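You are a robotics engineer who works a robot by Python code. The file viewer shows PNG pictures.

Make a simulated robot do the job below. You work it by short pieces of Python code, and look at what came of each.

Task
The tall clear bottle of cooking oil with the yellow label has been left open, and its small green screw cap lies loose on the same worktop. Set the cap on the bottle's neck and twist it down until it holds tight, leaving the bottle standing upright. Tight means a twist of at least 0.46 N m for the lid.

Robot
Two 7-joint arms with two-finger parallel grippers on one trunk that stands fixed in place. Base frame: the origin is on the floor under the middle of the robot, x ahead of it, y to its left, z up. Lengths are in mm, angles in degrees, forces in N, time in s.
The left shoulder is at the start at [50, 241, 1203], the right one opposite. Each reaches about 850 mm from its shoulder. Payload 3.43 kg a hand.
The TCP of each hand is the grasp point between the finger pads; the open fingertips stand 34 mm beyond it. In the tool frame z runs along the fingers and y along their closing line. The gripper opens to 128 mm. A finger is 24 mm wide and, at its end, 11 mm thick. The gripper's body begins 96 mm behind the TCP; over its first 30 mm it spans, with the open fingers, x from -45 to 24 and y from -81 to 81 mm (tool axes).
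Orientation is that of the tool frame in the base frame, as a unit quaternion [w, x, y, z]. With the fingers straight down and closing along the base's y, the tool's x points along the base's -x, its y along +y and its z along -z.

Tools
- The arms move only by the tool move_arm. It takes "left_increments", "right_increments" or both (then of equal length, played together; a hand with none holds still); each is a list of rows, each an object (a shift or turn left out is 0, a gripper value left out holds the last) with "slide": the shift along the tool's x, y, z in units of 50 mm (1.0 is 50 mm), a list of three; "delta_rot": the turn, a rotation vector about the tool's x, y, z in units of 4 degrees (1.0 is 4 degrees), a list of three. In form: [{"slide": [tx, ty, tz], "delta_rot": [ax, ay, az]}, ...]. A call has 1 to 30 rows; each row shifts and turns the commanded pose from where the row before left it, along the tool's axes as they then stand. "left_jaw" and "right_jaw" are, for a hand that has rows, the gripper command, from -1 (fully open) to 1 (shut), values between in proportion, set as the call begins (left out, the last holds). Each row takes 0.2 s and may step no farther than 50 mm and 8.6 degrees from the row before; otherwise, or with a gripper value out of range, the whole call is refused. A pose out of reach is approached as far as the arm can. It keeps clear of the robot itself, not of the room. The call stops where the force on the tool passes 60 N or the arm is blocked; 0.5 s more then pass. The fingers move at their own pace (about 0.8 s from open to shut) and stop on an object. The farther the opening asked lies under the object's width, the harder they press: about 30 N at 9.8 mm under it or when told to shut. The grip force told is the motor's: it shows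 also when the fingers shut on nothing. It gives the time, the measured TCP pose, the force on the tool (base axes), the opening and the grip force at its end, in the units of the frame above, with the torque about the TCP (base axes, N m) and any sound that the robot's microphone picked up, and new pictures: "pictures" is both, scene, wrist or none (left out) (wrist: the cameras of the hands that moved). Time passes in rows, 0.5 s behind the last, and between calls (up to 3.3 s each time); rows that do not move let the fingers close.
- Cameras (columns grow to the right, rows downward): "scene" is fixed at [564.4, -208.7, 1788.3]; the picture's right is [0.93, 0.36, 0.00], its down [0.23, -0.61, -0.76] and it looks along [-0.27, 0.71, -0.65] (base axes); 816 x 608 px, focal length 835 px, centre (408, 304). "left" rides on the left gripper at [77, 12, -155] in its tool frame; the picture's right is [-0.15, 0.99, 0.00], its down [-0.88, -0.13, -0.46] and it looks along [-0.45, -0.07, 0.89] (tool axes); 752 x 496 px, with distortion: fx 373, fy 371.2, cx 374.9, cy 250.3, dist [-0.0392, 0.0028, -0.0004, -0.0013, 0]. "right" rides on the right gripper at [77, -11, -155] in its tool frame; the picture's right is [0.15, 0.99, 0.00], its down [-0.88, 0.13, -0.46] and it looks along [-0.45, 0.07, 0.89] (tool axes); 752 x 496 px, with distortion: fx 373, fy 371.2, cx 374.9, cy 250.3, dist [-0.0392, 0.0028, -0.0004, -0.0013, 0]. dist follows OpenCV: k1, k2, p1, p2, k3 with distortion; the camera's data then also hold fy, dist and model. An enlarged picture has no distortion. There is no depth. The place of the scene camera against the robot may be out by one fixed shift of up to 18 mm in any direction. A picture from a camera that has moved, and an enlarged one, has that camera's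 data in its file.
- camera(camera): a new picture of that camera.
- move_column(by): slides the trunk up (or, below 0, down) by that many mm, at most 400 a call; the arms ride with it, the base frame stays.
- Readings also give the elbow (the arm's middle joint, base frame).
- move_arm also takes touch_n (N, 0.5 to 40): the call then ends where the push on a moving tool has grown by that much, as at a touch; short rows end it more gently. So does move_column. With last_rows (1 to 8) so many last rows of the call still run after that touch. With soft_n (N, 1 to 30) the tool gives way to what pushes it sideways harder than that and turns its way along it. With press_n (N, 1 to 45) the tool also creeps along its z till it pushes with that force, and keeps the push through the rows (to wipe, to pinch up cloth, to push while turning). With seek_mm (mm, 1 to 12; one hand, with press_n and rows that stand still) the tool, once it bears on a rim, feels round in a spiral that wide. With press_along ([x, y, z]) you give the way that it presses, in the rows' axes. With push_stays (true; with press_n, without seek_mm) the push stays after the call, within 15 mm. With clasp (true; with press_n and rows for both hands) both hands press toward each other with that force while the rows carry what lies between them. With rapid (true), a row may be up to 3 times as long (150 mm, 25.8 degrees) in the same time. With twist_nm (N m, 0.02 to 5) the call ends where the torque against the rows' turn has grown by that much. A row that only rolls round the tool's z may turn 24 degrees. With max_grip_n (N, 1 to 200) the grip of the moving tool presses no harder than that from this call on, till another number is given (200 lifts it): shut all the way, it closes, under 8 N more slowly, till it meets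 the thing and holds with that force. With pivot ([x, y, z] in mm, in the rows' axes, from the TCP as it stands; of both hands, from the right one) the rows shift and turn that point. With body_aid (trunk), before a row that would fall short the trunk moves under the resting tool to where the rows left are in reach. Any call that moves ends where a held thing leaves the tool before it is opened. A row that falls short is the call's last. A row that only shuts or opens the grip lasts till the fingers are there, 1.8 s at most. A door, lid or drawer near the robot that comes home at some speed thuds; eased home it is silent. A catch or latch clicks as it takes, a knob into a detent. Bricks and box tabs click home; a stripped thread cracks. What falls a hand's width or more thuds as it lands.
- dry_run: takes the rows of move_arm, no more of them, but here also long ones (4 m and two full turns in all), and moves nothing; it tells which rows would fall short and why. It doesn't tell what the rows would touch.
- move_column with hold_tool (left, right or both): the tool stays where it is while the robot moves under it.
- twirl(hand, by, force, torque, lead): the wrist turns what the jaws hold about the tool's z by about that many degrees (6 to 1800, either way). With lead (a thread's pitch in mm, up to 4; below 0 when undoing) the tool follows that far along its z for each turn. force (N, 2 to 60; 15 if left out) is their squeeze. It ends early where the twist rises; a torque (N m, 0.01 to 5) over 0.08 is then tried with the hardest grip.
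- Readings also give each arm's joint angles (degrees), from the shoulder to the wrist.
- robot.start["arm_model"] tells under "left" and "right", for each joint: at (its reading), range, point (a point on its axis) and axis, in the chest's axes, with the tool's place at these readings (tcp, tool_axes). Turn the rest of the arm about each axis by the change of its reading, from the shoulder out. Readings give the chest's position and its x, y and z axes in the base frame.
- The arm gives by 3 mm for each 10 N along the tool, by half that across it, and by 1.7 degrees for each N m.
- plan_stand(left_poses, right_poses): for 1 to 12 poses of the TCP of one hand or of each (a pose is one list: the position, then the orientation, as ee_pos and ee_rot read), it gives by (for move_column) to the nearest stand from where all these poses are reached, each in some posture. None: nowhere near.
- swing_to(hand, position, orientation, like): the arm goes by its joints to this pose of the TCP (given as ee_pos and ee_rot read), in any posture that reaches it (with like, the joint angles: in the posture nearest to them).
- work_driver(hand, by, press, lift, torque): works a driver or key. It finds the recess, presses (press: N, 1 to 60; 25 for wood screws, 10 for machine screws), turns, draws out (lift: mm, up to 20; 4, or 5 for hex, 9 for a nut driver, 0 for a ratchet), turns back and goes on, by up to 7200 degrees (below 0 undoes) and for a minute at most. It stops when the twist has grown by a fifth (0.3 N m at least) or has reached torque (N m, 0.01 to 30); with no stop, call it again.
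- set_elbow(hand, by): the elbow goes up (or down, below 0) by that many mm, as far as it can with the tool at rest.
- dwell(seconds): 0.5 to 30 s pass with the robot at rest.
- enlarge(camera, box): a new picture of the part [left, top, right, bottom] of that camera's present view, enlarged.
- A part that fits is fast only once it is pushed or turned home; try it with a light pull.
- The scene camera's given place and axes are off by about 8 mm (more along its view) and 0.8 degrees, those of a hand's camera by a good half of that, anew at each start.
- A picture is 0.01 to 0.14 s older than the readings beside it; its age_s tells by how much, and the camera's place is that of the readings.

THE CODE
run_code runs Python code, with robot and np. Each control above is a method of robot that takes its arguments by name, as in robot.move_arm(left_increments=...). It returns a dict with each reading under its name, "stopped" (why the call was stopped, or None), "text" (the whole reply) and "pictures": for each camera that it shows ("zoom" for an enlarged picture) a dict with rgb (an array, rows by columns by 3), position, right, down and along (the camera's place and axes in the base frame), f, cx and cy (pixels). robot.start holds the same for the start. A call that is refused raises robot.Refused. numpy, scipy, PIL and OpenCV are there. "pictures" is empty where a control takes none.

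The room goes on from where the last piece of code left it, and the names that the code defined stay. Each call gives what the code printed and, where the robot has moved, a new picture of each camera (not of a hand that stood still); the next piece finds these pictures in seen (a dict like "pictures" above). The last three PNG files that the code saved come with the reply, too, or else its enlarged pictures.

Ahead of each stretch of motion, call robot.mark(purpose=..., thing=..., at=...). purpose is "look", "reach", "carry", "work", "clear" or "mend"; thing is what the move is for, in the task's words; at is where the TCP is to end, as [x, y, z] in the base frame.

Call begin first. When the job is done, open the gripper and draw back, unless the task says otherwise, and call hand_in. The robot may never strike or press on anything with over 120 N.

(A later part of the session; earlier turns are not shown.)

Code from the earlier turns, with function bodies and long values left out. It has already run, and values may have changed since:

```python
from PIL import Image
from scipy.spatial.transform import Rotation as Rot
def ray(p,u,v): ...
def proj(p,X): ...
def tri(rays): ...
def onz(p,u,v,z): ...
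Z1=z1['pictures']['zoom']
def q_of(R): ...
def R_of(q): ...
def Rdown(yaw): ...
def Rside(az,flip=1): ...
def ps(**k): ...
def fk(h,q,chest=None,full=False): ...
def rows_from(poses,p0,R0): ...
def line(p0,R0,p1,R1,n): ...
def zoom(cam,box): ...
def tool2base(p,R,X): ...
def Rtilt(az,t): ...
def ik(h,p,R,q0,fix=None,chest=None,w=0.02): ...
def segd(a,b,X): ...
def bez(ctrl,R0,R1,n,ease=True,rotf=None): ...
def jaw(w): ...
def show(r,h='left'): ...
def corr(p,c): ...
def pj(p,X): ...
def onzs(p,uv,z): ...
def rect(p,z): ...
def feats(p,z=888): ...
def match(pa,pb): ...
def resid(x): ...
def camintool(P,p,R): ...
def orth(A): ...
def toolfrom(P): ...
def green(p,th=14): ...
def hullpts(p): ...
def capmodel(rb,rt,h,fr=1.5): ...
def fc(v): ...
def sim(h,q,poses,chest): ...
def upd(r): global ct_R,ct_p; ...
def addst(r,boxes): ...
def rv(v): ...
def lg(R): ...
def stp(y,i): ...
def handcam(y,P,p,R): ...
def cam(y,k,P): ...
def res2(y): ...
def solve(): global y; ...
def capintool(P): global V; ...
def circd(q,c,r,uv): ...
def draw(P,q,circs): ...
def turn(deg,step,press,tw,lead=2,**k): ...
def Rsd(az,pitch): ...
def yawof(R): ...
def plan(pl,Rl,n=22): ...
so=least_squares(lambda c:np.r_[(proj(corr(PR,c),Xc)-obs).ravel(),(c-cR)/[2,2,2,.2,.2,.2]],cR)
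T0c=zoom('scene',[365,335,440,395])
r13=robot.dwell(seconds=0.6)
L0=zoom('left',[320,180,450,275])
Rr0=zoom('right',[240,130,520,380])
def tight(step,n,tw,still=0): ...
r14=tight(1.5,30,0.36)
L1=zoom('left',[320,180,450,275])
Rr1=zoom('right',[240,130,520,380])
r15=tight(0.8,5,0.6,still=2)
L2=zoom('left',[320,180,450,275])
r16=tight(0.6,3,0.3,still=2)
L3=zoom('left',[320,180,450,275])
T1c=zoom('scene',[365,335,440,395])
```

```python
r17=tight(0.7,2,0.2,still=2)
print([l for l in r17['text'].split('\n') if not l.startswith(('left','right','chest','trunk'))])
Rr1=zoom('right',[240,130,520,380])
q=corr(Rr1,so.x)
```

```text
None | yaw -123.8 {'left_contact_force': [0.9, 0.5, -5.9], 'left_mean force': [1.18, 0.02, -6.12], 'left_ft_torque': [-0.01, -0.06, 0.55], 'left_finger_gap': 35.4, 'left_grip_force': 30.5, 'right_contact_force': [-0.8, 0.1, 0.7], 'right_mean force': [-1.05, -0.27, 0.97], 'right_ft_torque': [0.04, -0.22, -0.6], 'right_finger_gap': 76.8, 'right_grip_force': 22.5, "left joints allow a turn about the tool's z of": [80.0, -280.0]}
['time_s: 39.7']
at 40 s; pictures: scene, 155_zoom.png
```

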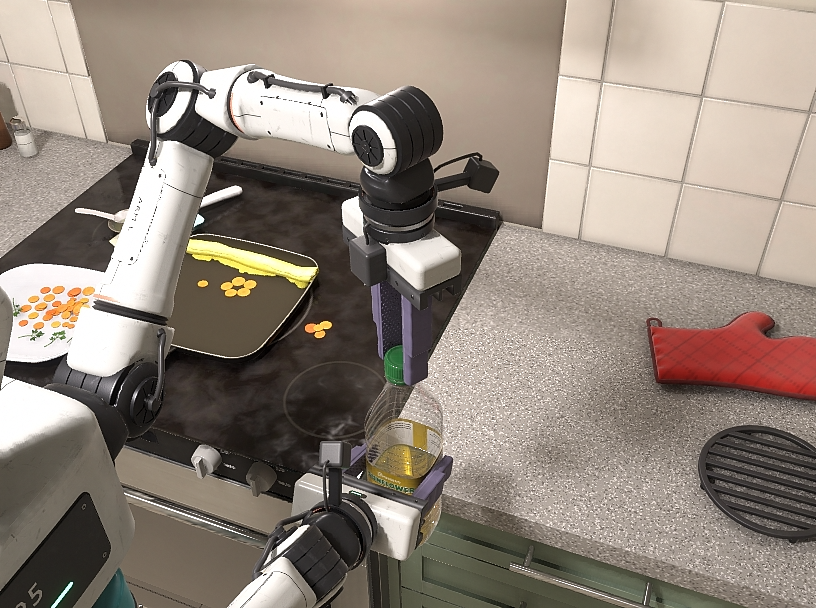

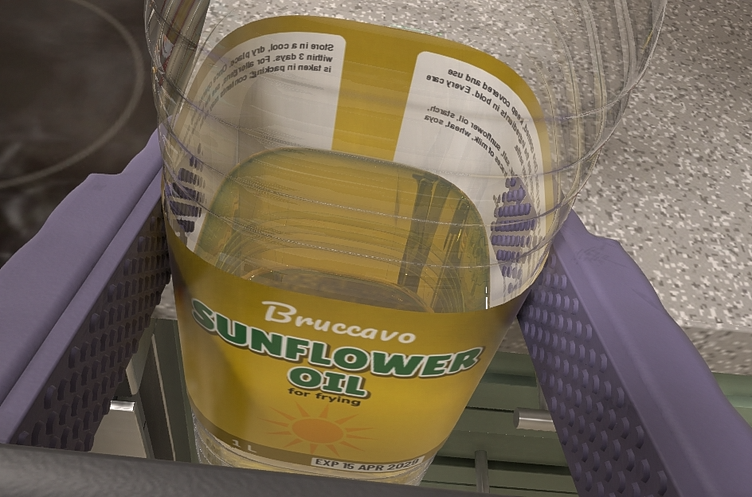

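```python
robot.mark(purpose='clear',thing='bottle of cooking oil',at=r17['right_ee_pos'])
r18=robot.move_arm(right_increments=[{}],right_jaw=-1);show(r18,'both')
if r18['right_finger_gap']>115 and r18['left_finger_gap']>34:
    p18=np.array(r18['left_ee_pos']);R18=R_of(r18['left_ee_rot']);pr=np.array(r18['right_ee_pos']);Rr=R_of(r18['right_ee_rot'])
    home=np.array([335.5,532.3,1213.]);y0=yawof(R18);n=18
    rvv=Rot.from_matrix(R18.T@Rdown(y0+45)).as_rotvec()
    def rf(t):
        u=np.clip((t-.25)/.75,0,1);return R18@Rot.from_rotvec(rvv*(3*u*u-2*u**3)).as_matrix()
    PLp=bez([p18,p18+[0,70,3],home+[0,-5,20],home],R18,R18,n,rotf=rf)
    PRp=bez([pr,pr-150*Rr[:,2]],Rr,Rr,n)
    a,b=rows_from(PLp,p18,R18),rows_from(PRp,pr,Rr)
    d=robot.dry_run(left_increments=a,right_increments=b)['text'];print(d,max(np.linalg.norm(r['delta_rot'])*4 for r in a))
    if d.startswith('every'):
        robot.mark(purpose='carry',thing='bottle of cooking oil',at=[335.5,532.3,1205.3])
        r19=robot.move_arm(left_increments=a,right_increments=b);show(r19,'both');BOT3=zoom('scene',[360,250,560,465])
```

```text
{'stopped': None, 'time_s': 40.7, 'left_ee_pos': [333.5, 360.8, 1227.5], 'left_ee_rot': [0.001, 0.887, 0.463, 0.002], 'left_contact_force': [0.2, 0.4, -3.8], 'left_mean force': [0.33, 0.03, -5.16], 'left_ft_torque': [0.0, 0.02, 0.01], 'left_finger_gap': 35.4, 'left_grip_force': 30.1, 'left_joint angles': [1.9, 132.9, 23.6, 99.2, 137.7, -102.0, -101.7], 'left_elbow': [59.8, 460.5, 1390.4], 'right_ee_pos': [333.2, 349.9, 1044.8], 'right_ee_rot': [-0.379, 0.598, 0.594, 0.382], 'right_contact_force': [0.1, 0.4, -0.5], 'right_mean force': [-0.61, 0.18, 0.7], 'right_ft_torque': [0.02, 0.02, 0.0], 'right_finger_gap': 127.8, 'right_grip_force': 0.0, 'right_joint angles': [112.6, -16.8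, -114.4, 86.3, -22.5, -3.1, -40.0], 'right_elbow': [321.9, -136.0, 1272.8], "right joints allow a turn about the tool's z of": [350.0, -10.0], 'trunk travel left (down, up)': [-340.0, 61.0], 'chest position': [0.2, -1.2, 1167.9], 'chest axes': [[1.0, 0.0, -0.0002], [0.0, 1.0, -0.0003], [0.0002, 0.0003, 1.0]]}
every row is in reach 6.104767967935928
{'stopped': None, 'time_s': 44.8, 'left_ee_pos': [335.1, 530.8, 1211.9], 'left_ee_rot': [-0.003, 0.641, 0.768, -0.003], 'left_contact_force': [-0.9, -0.2, -4.2], 'left_ft_torque': [0.01, -0.01, 0.0], 'left_finger_gap': 35.4, 'left_grip_force': 30.5, 'left_joint angles': [5.3, 130.1, 1.0, 79.6, 128.7, -103.2, -87.3], 'left_elbow': [48.8, 479.4, 1372.0], 'right_ee_pos': [332.1, 216.4, 1108.1], 'right_ee_rot': [-0.379, 0.598, 0.594, 0.382], 'right_contact_force': [0.3, -0.8, -0.7], 'right_ft_torque': [-0.01, 0.03, -0.01], 'right_finger_gap': 127.8, 'right_grip_force': 0.0, 'right_joint angles': [122.8, 9.2, -113.1, 112.4, -23.2, -1.1, -40.3], 'right_elbow': [314.2, -270.6, 1329.4], "left joints allow a turn about the tool's z of": [90.0, -270.0], "right joints allow a turn about the tool's z of": [360.0, -210.0], 'trunk travel left (down, up)': [-340.0, 61.0], 'chest position': [0.2, -1.0, 1168.0], 'chest axes': [[1.0, 0.0, -0.0003], [0.0, 1.0, -0.0005], [0.0003, 0.0005, 1.0]]}
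at 45 s; pictures: scene, right, left, 160_zoom.png
```

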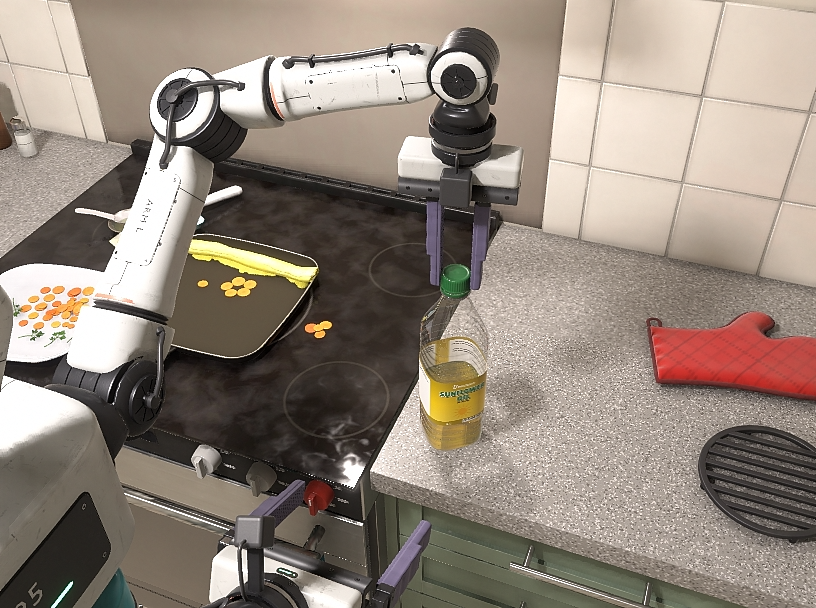

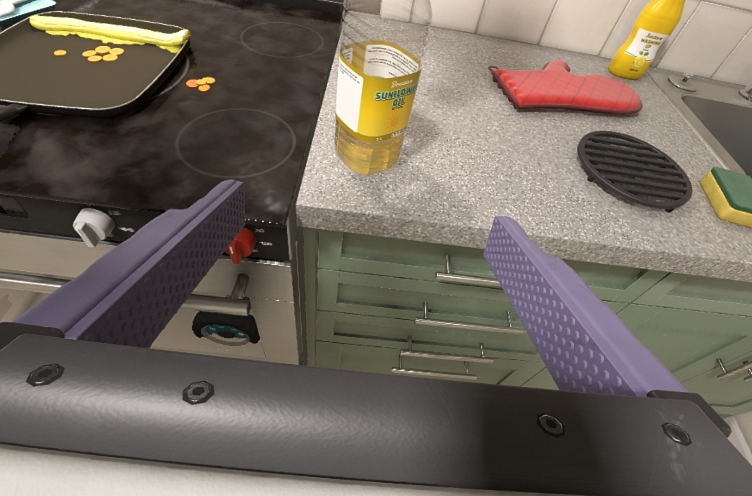

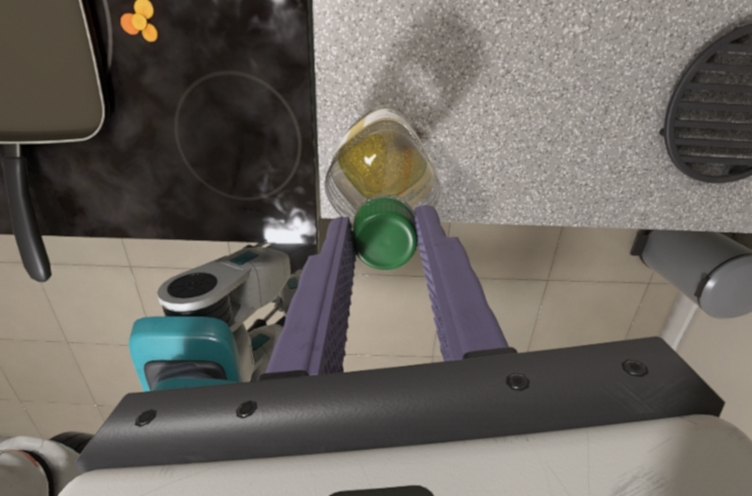

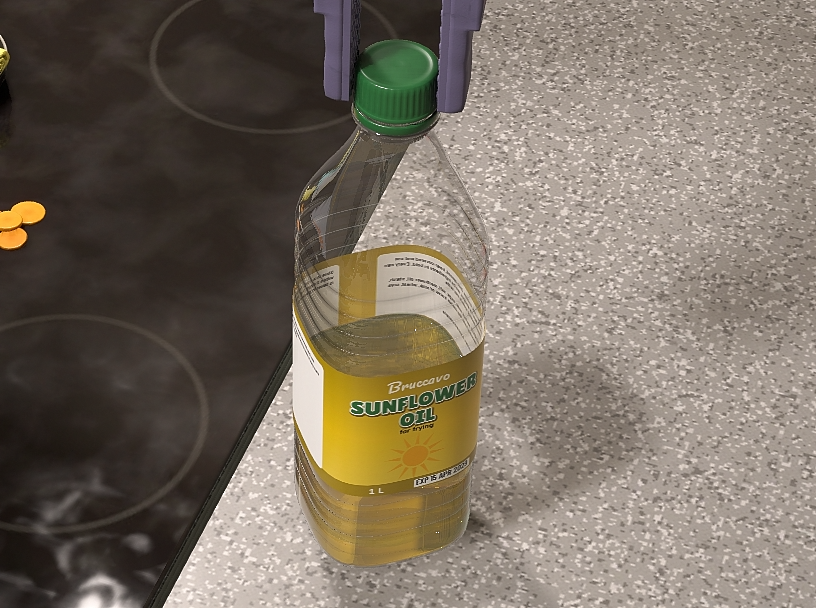

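```python
r20=robot.move_arm(left_increments=[{'slide':[0,0,v/50]} for v in (2,2,1.4,1.2,1.2,1.2,1.2,1.2)],touch_n=4);show(r20)
```

```text
{'stopped': "stopped in row 7 (left hand): the force on the tool changed by as much as was asked; the commanded pose now lies on the row's line, as far along as the tool got", 'time_s': 46.7, 'left_ee_pos': [335.3, 531.4, 1206.2], 'left_ee_rot': [-0.003, 0.641, 0.768, -0.002], 'left_contact_force': [0.2, -0.2, -3.0], 'left_ft_torque': [-0.01, -0.02, 0.04], 'left_finger_gap': 35.4, 'left_grip_force': 30.1, 'left_joint angles': [5.7, 129.4, 0.7, 80.6, 128.1, -102.5, -86.8], 'left_elbow': [50.9, 479.9, 1368.8], "left joints allow a turn about the tool's z of": [90.0, -270.0], 'trunk travel left (down, up)': [-340.0, 61.0], 'chest position': [0.1, -1.3, 1167.9], 'chest axes': [[1.0, 0.0, -0.0001], [0.0, 1.0, -0.0001], [0.0001, 0.0001, 1.0]], 'stopped in row 7 (left hand)': "the force on the tool changed by as much as was asked; the commanded pose now lies on the row's line, as far along as the tool got"}
at 47 s; pictures: scene, left
```

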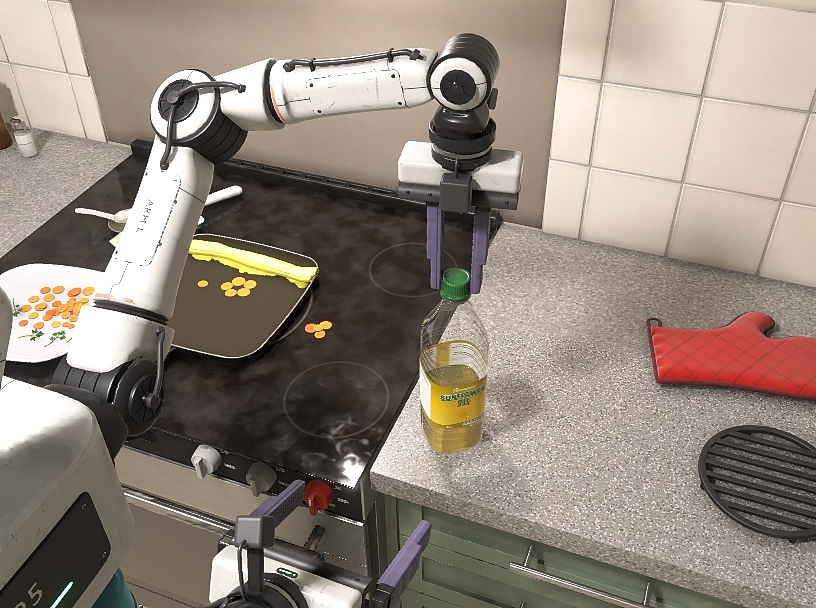

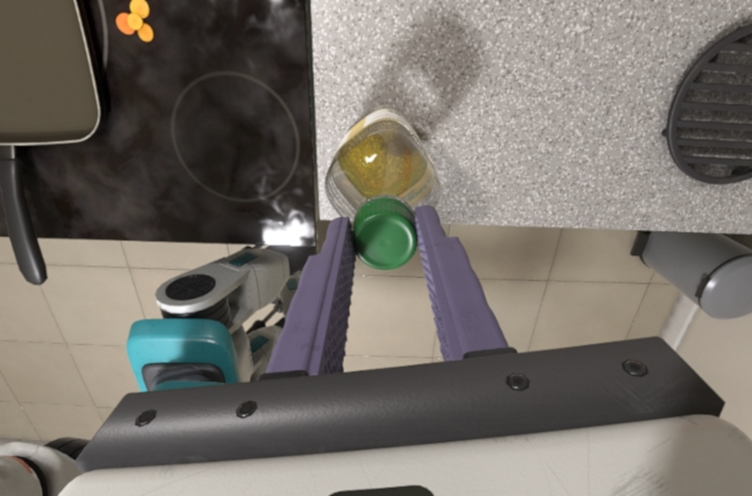

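```python
p20=np.array(r20['left_ee_pos']);R20=R_of(r20['left_ee_rot']);end=p20+[0,-110,85]
rows=[{'slide':[0,0,0.9/50]},{},{},{},{}]+rows_from(bez([p20,p20+[0,0,85],end],R20,R20,8),p20,R20)
d=robot.dry_run(left_increments=rows)['text'];print(d)
if d.startswith('every'):
    robot.mark(purpose='clear',thing='bottle of cooking oil',at=end.tolist())
    r21=robot.move_arm(left_increments=rows,left_jaw=-1);show(r21,'both')
    E1=zoom('scene',[380,255,540,465]);E2=zoom('scene',[425,260,489,310])
    Image.fromarray(np.hstack([Z1['rgb'][:,200:600],E1['rgb'][:,200:600]])).save('a.png');Image.fromarray(E2['rgb']).save('b.png')
```

```text
every row is in reach
{'stopped': None, 'time_s': 50.6, 'left_ee_pos': [333.0, 423.0, 1288.3], 'left_ee_rot': [-0.003, 0.642, 0.767, 0.0], 'left_contact_force': [0.0, -0.4, 0.8], 'left_ft_torque': [0.01, 0.03, 0.05], 'left_finger_gap': 127.6, 'left_grip_force': 0.1, 'left_joint angles': [2.4, 138.9, 16.7, 80.8, 138.7, -110.6, -73.2], 'left_elbow': [58.8, 441.0, 1410.2], 'right_ee_pos': [332.0, 216.3, 1108.5], 'right_ee_rot': [-0.379, 0.598, 0.594, 0.382], 'right_contact_force': [0.4, 0.1, 0.4], 'right_ft_torque': [-0.04, 0.0, 0.03], 'right_finger_gap': 127.8, 'right_grip_force': 0.1, 'right_joint angles': [122.7, 9.2, -113.1, 112.3, -23.2, -1.1, -40.3], 'right_elbow': [312.3, -271.0, 1327.9], "left joints allow a turn about the tool's z of": [100.0, -250.0], 'trunk travel left (down, up)': [-340.0, 61.0], 'chest position': [0.0, -1.4, 1168.2], 'chest axes': [[1.0, 0.0, 0.0001], [0.0, 1.0, 0.0], [-0.0001, 0.0, 1.0]]}
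at 51 s; pictures: scene, left, a.png, b.png
```

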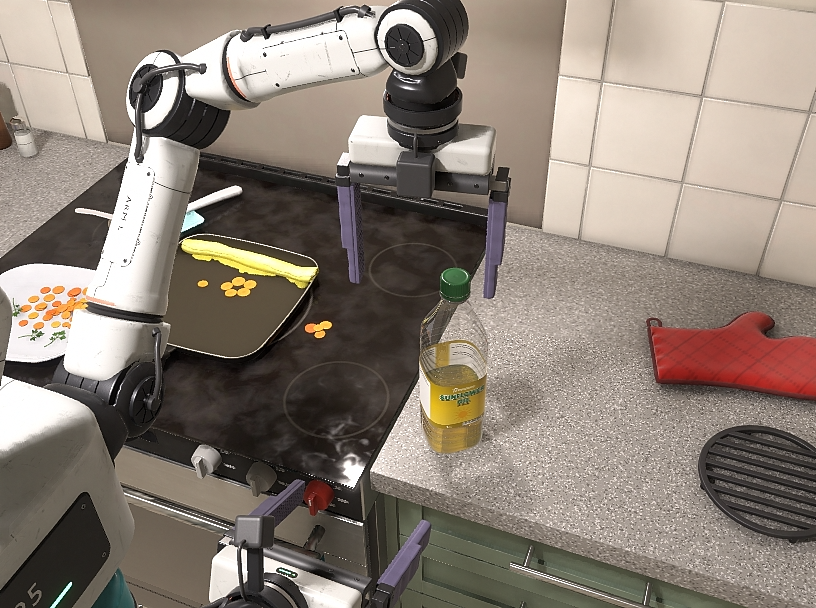

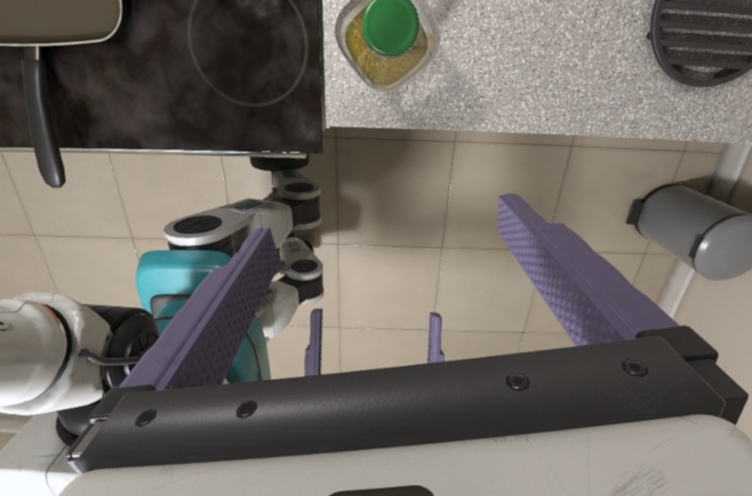

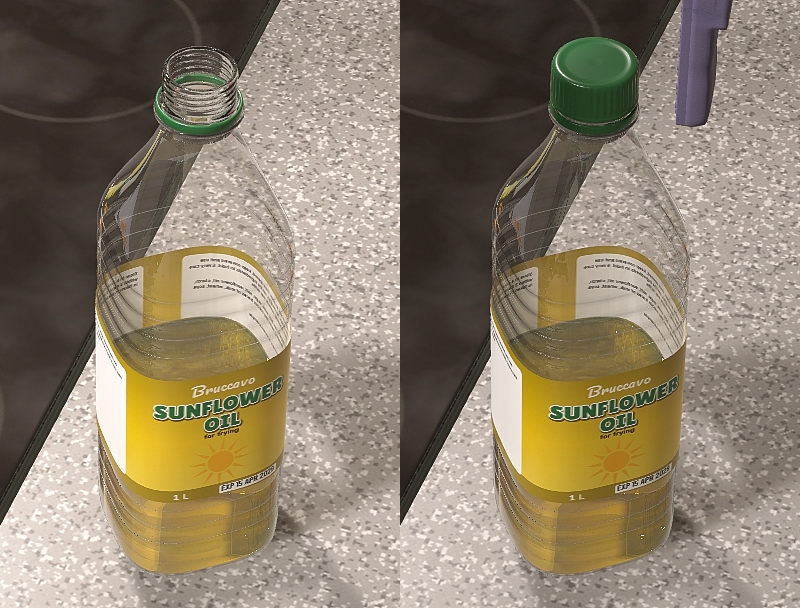

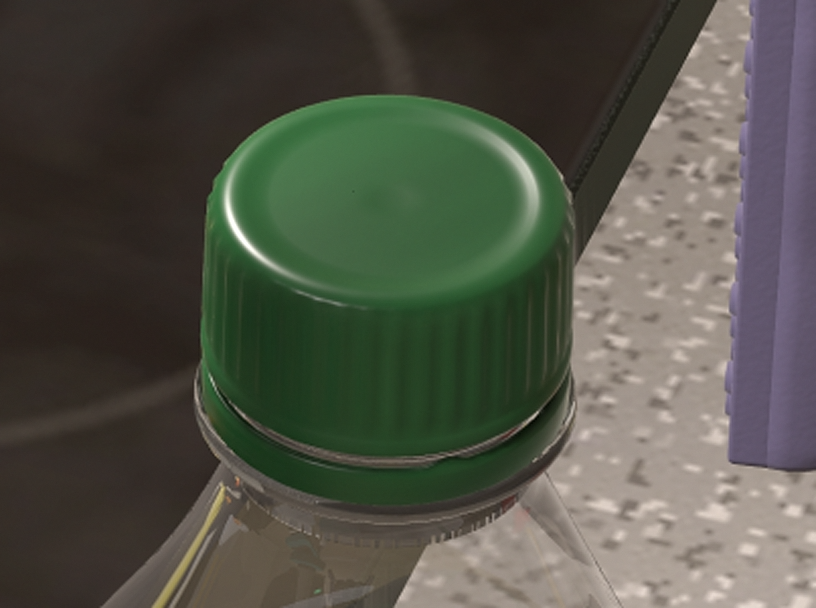

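Request:
hand_in()

```text
Handed in.
```

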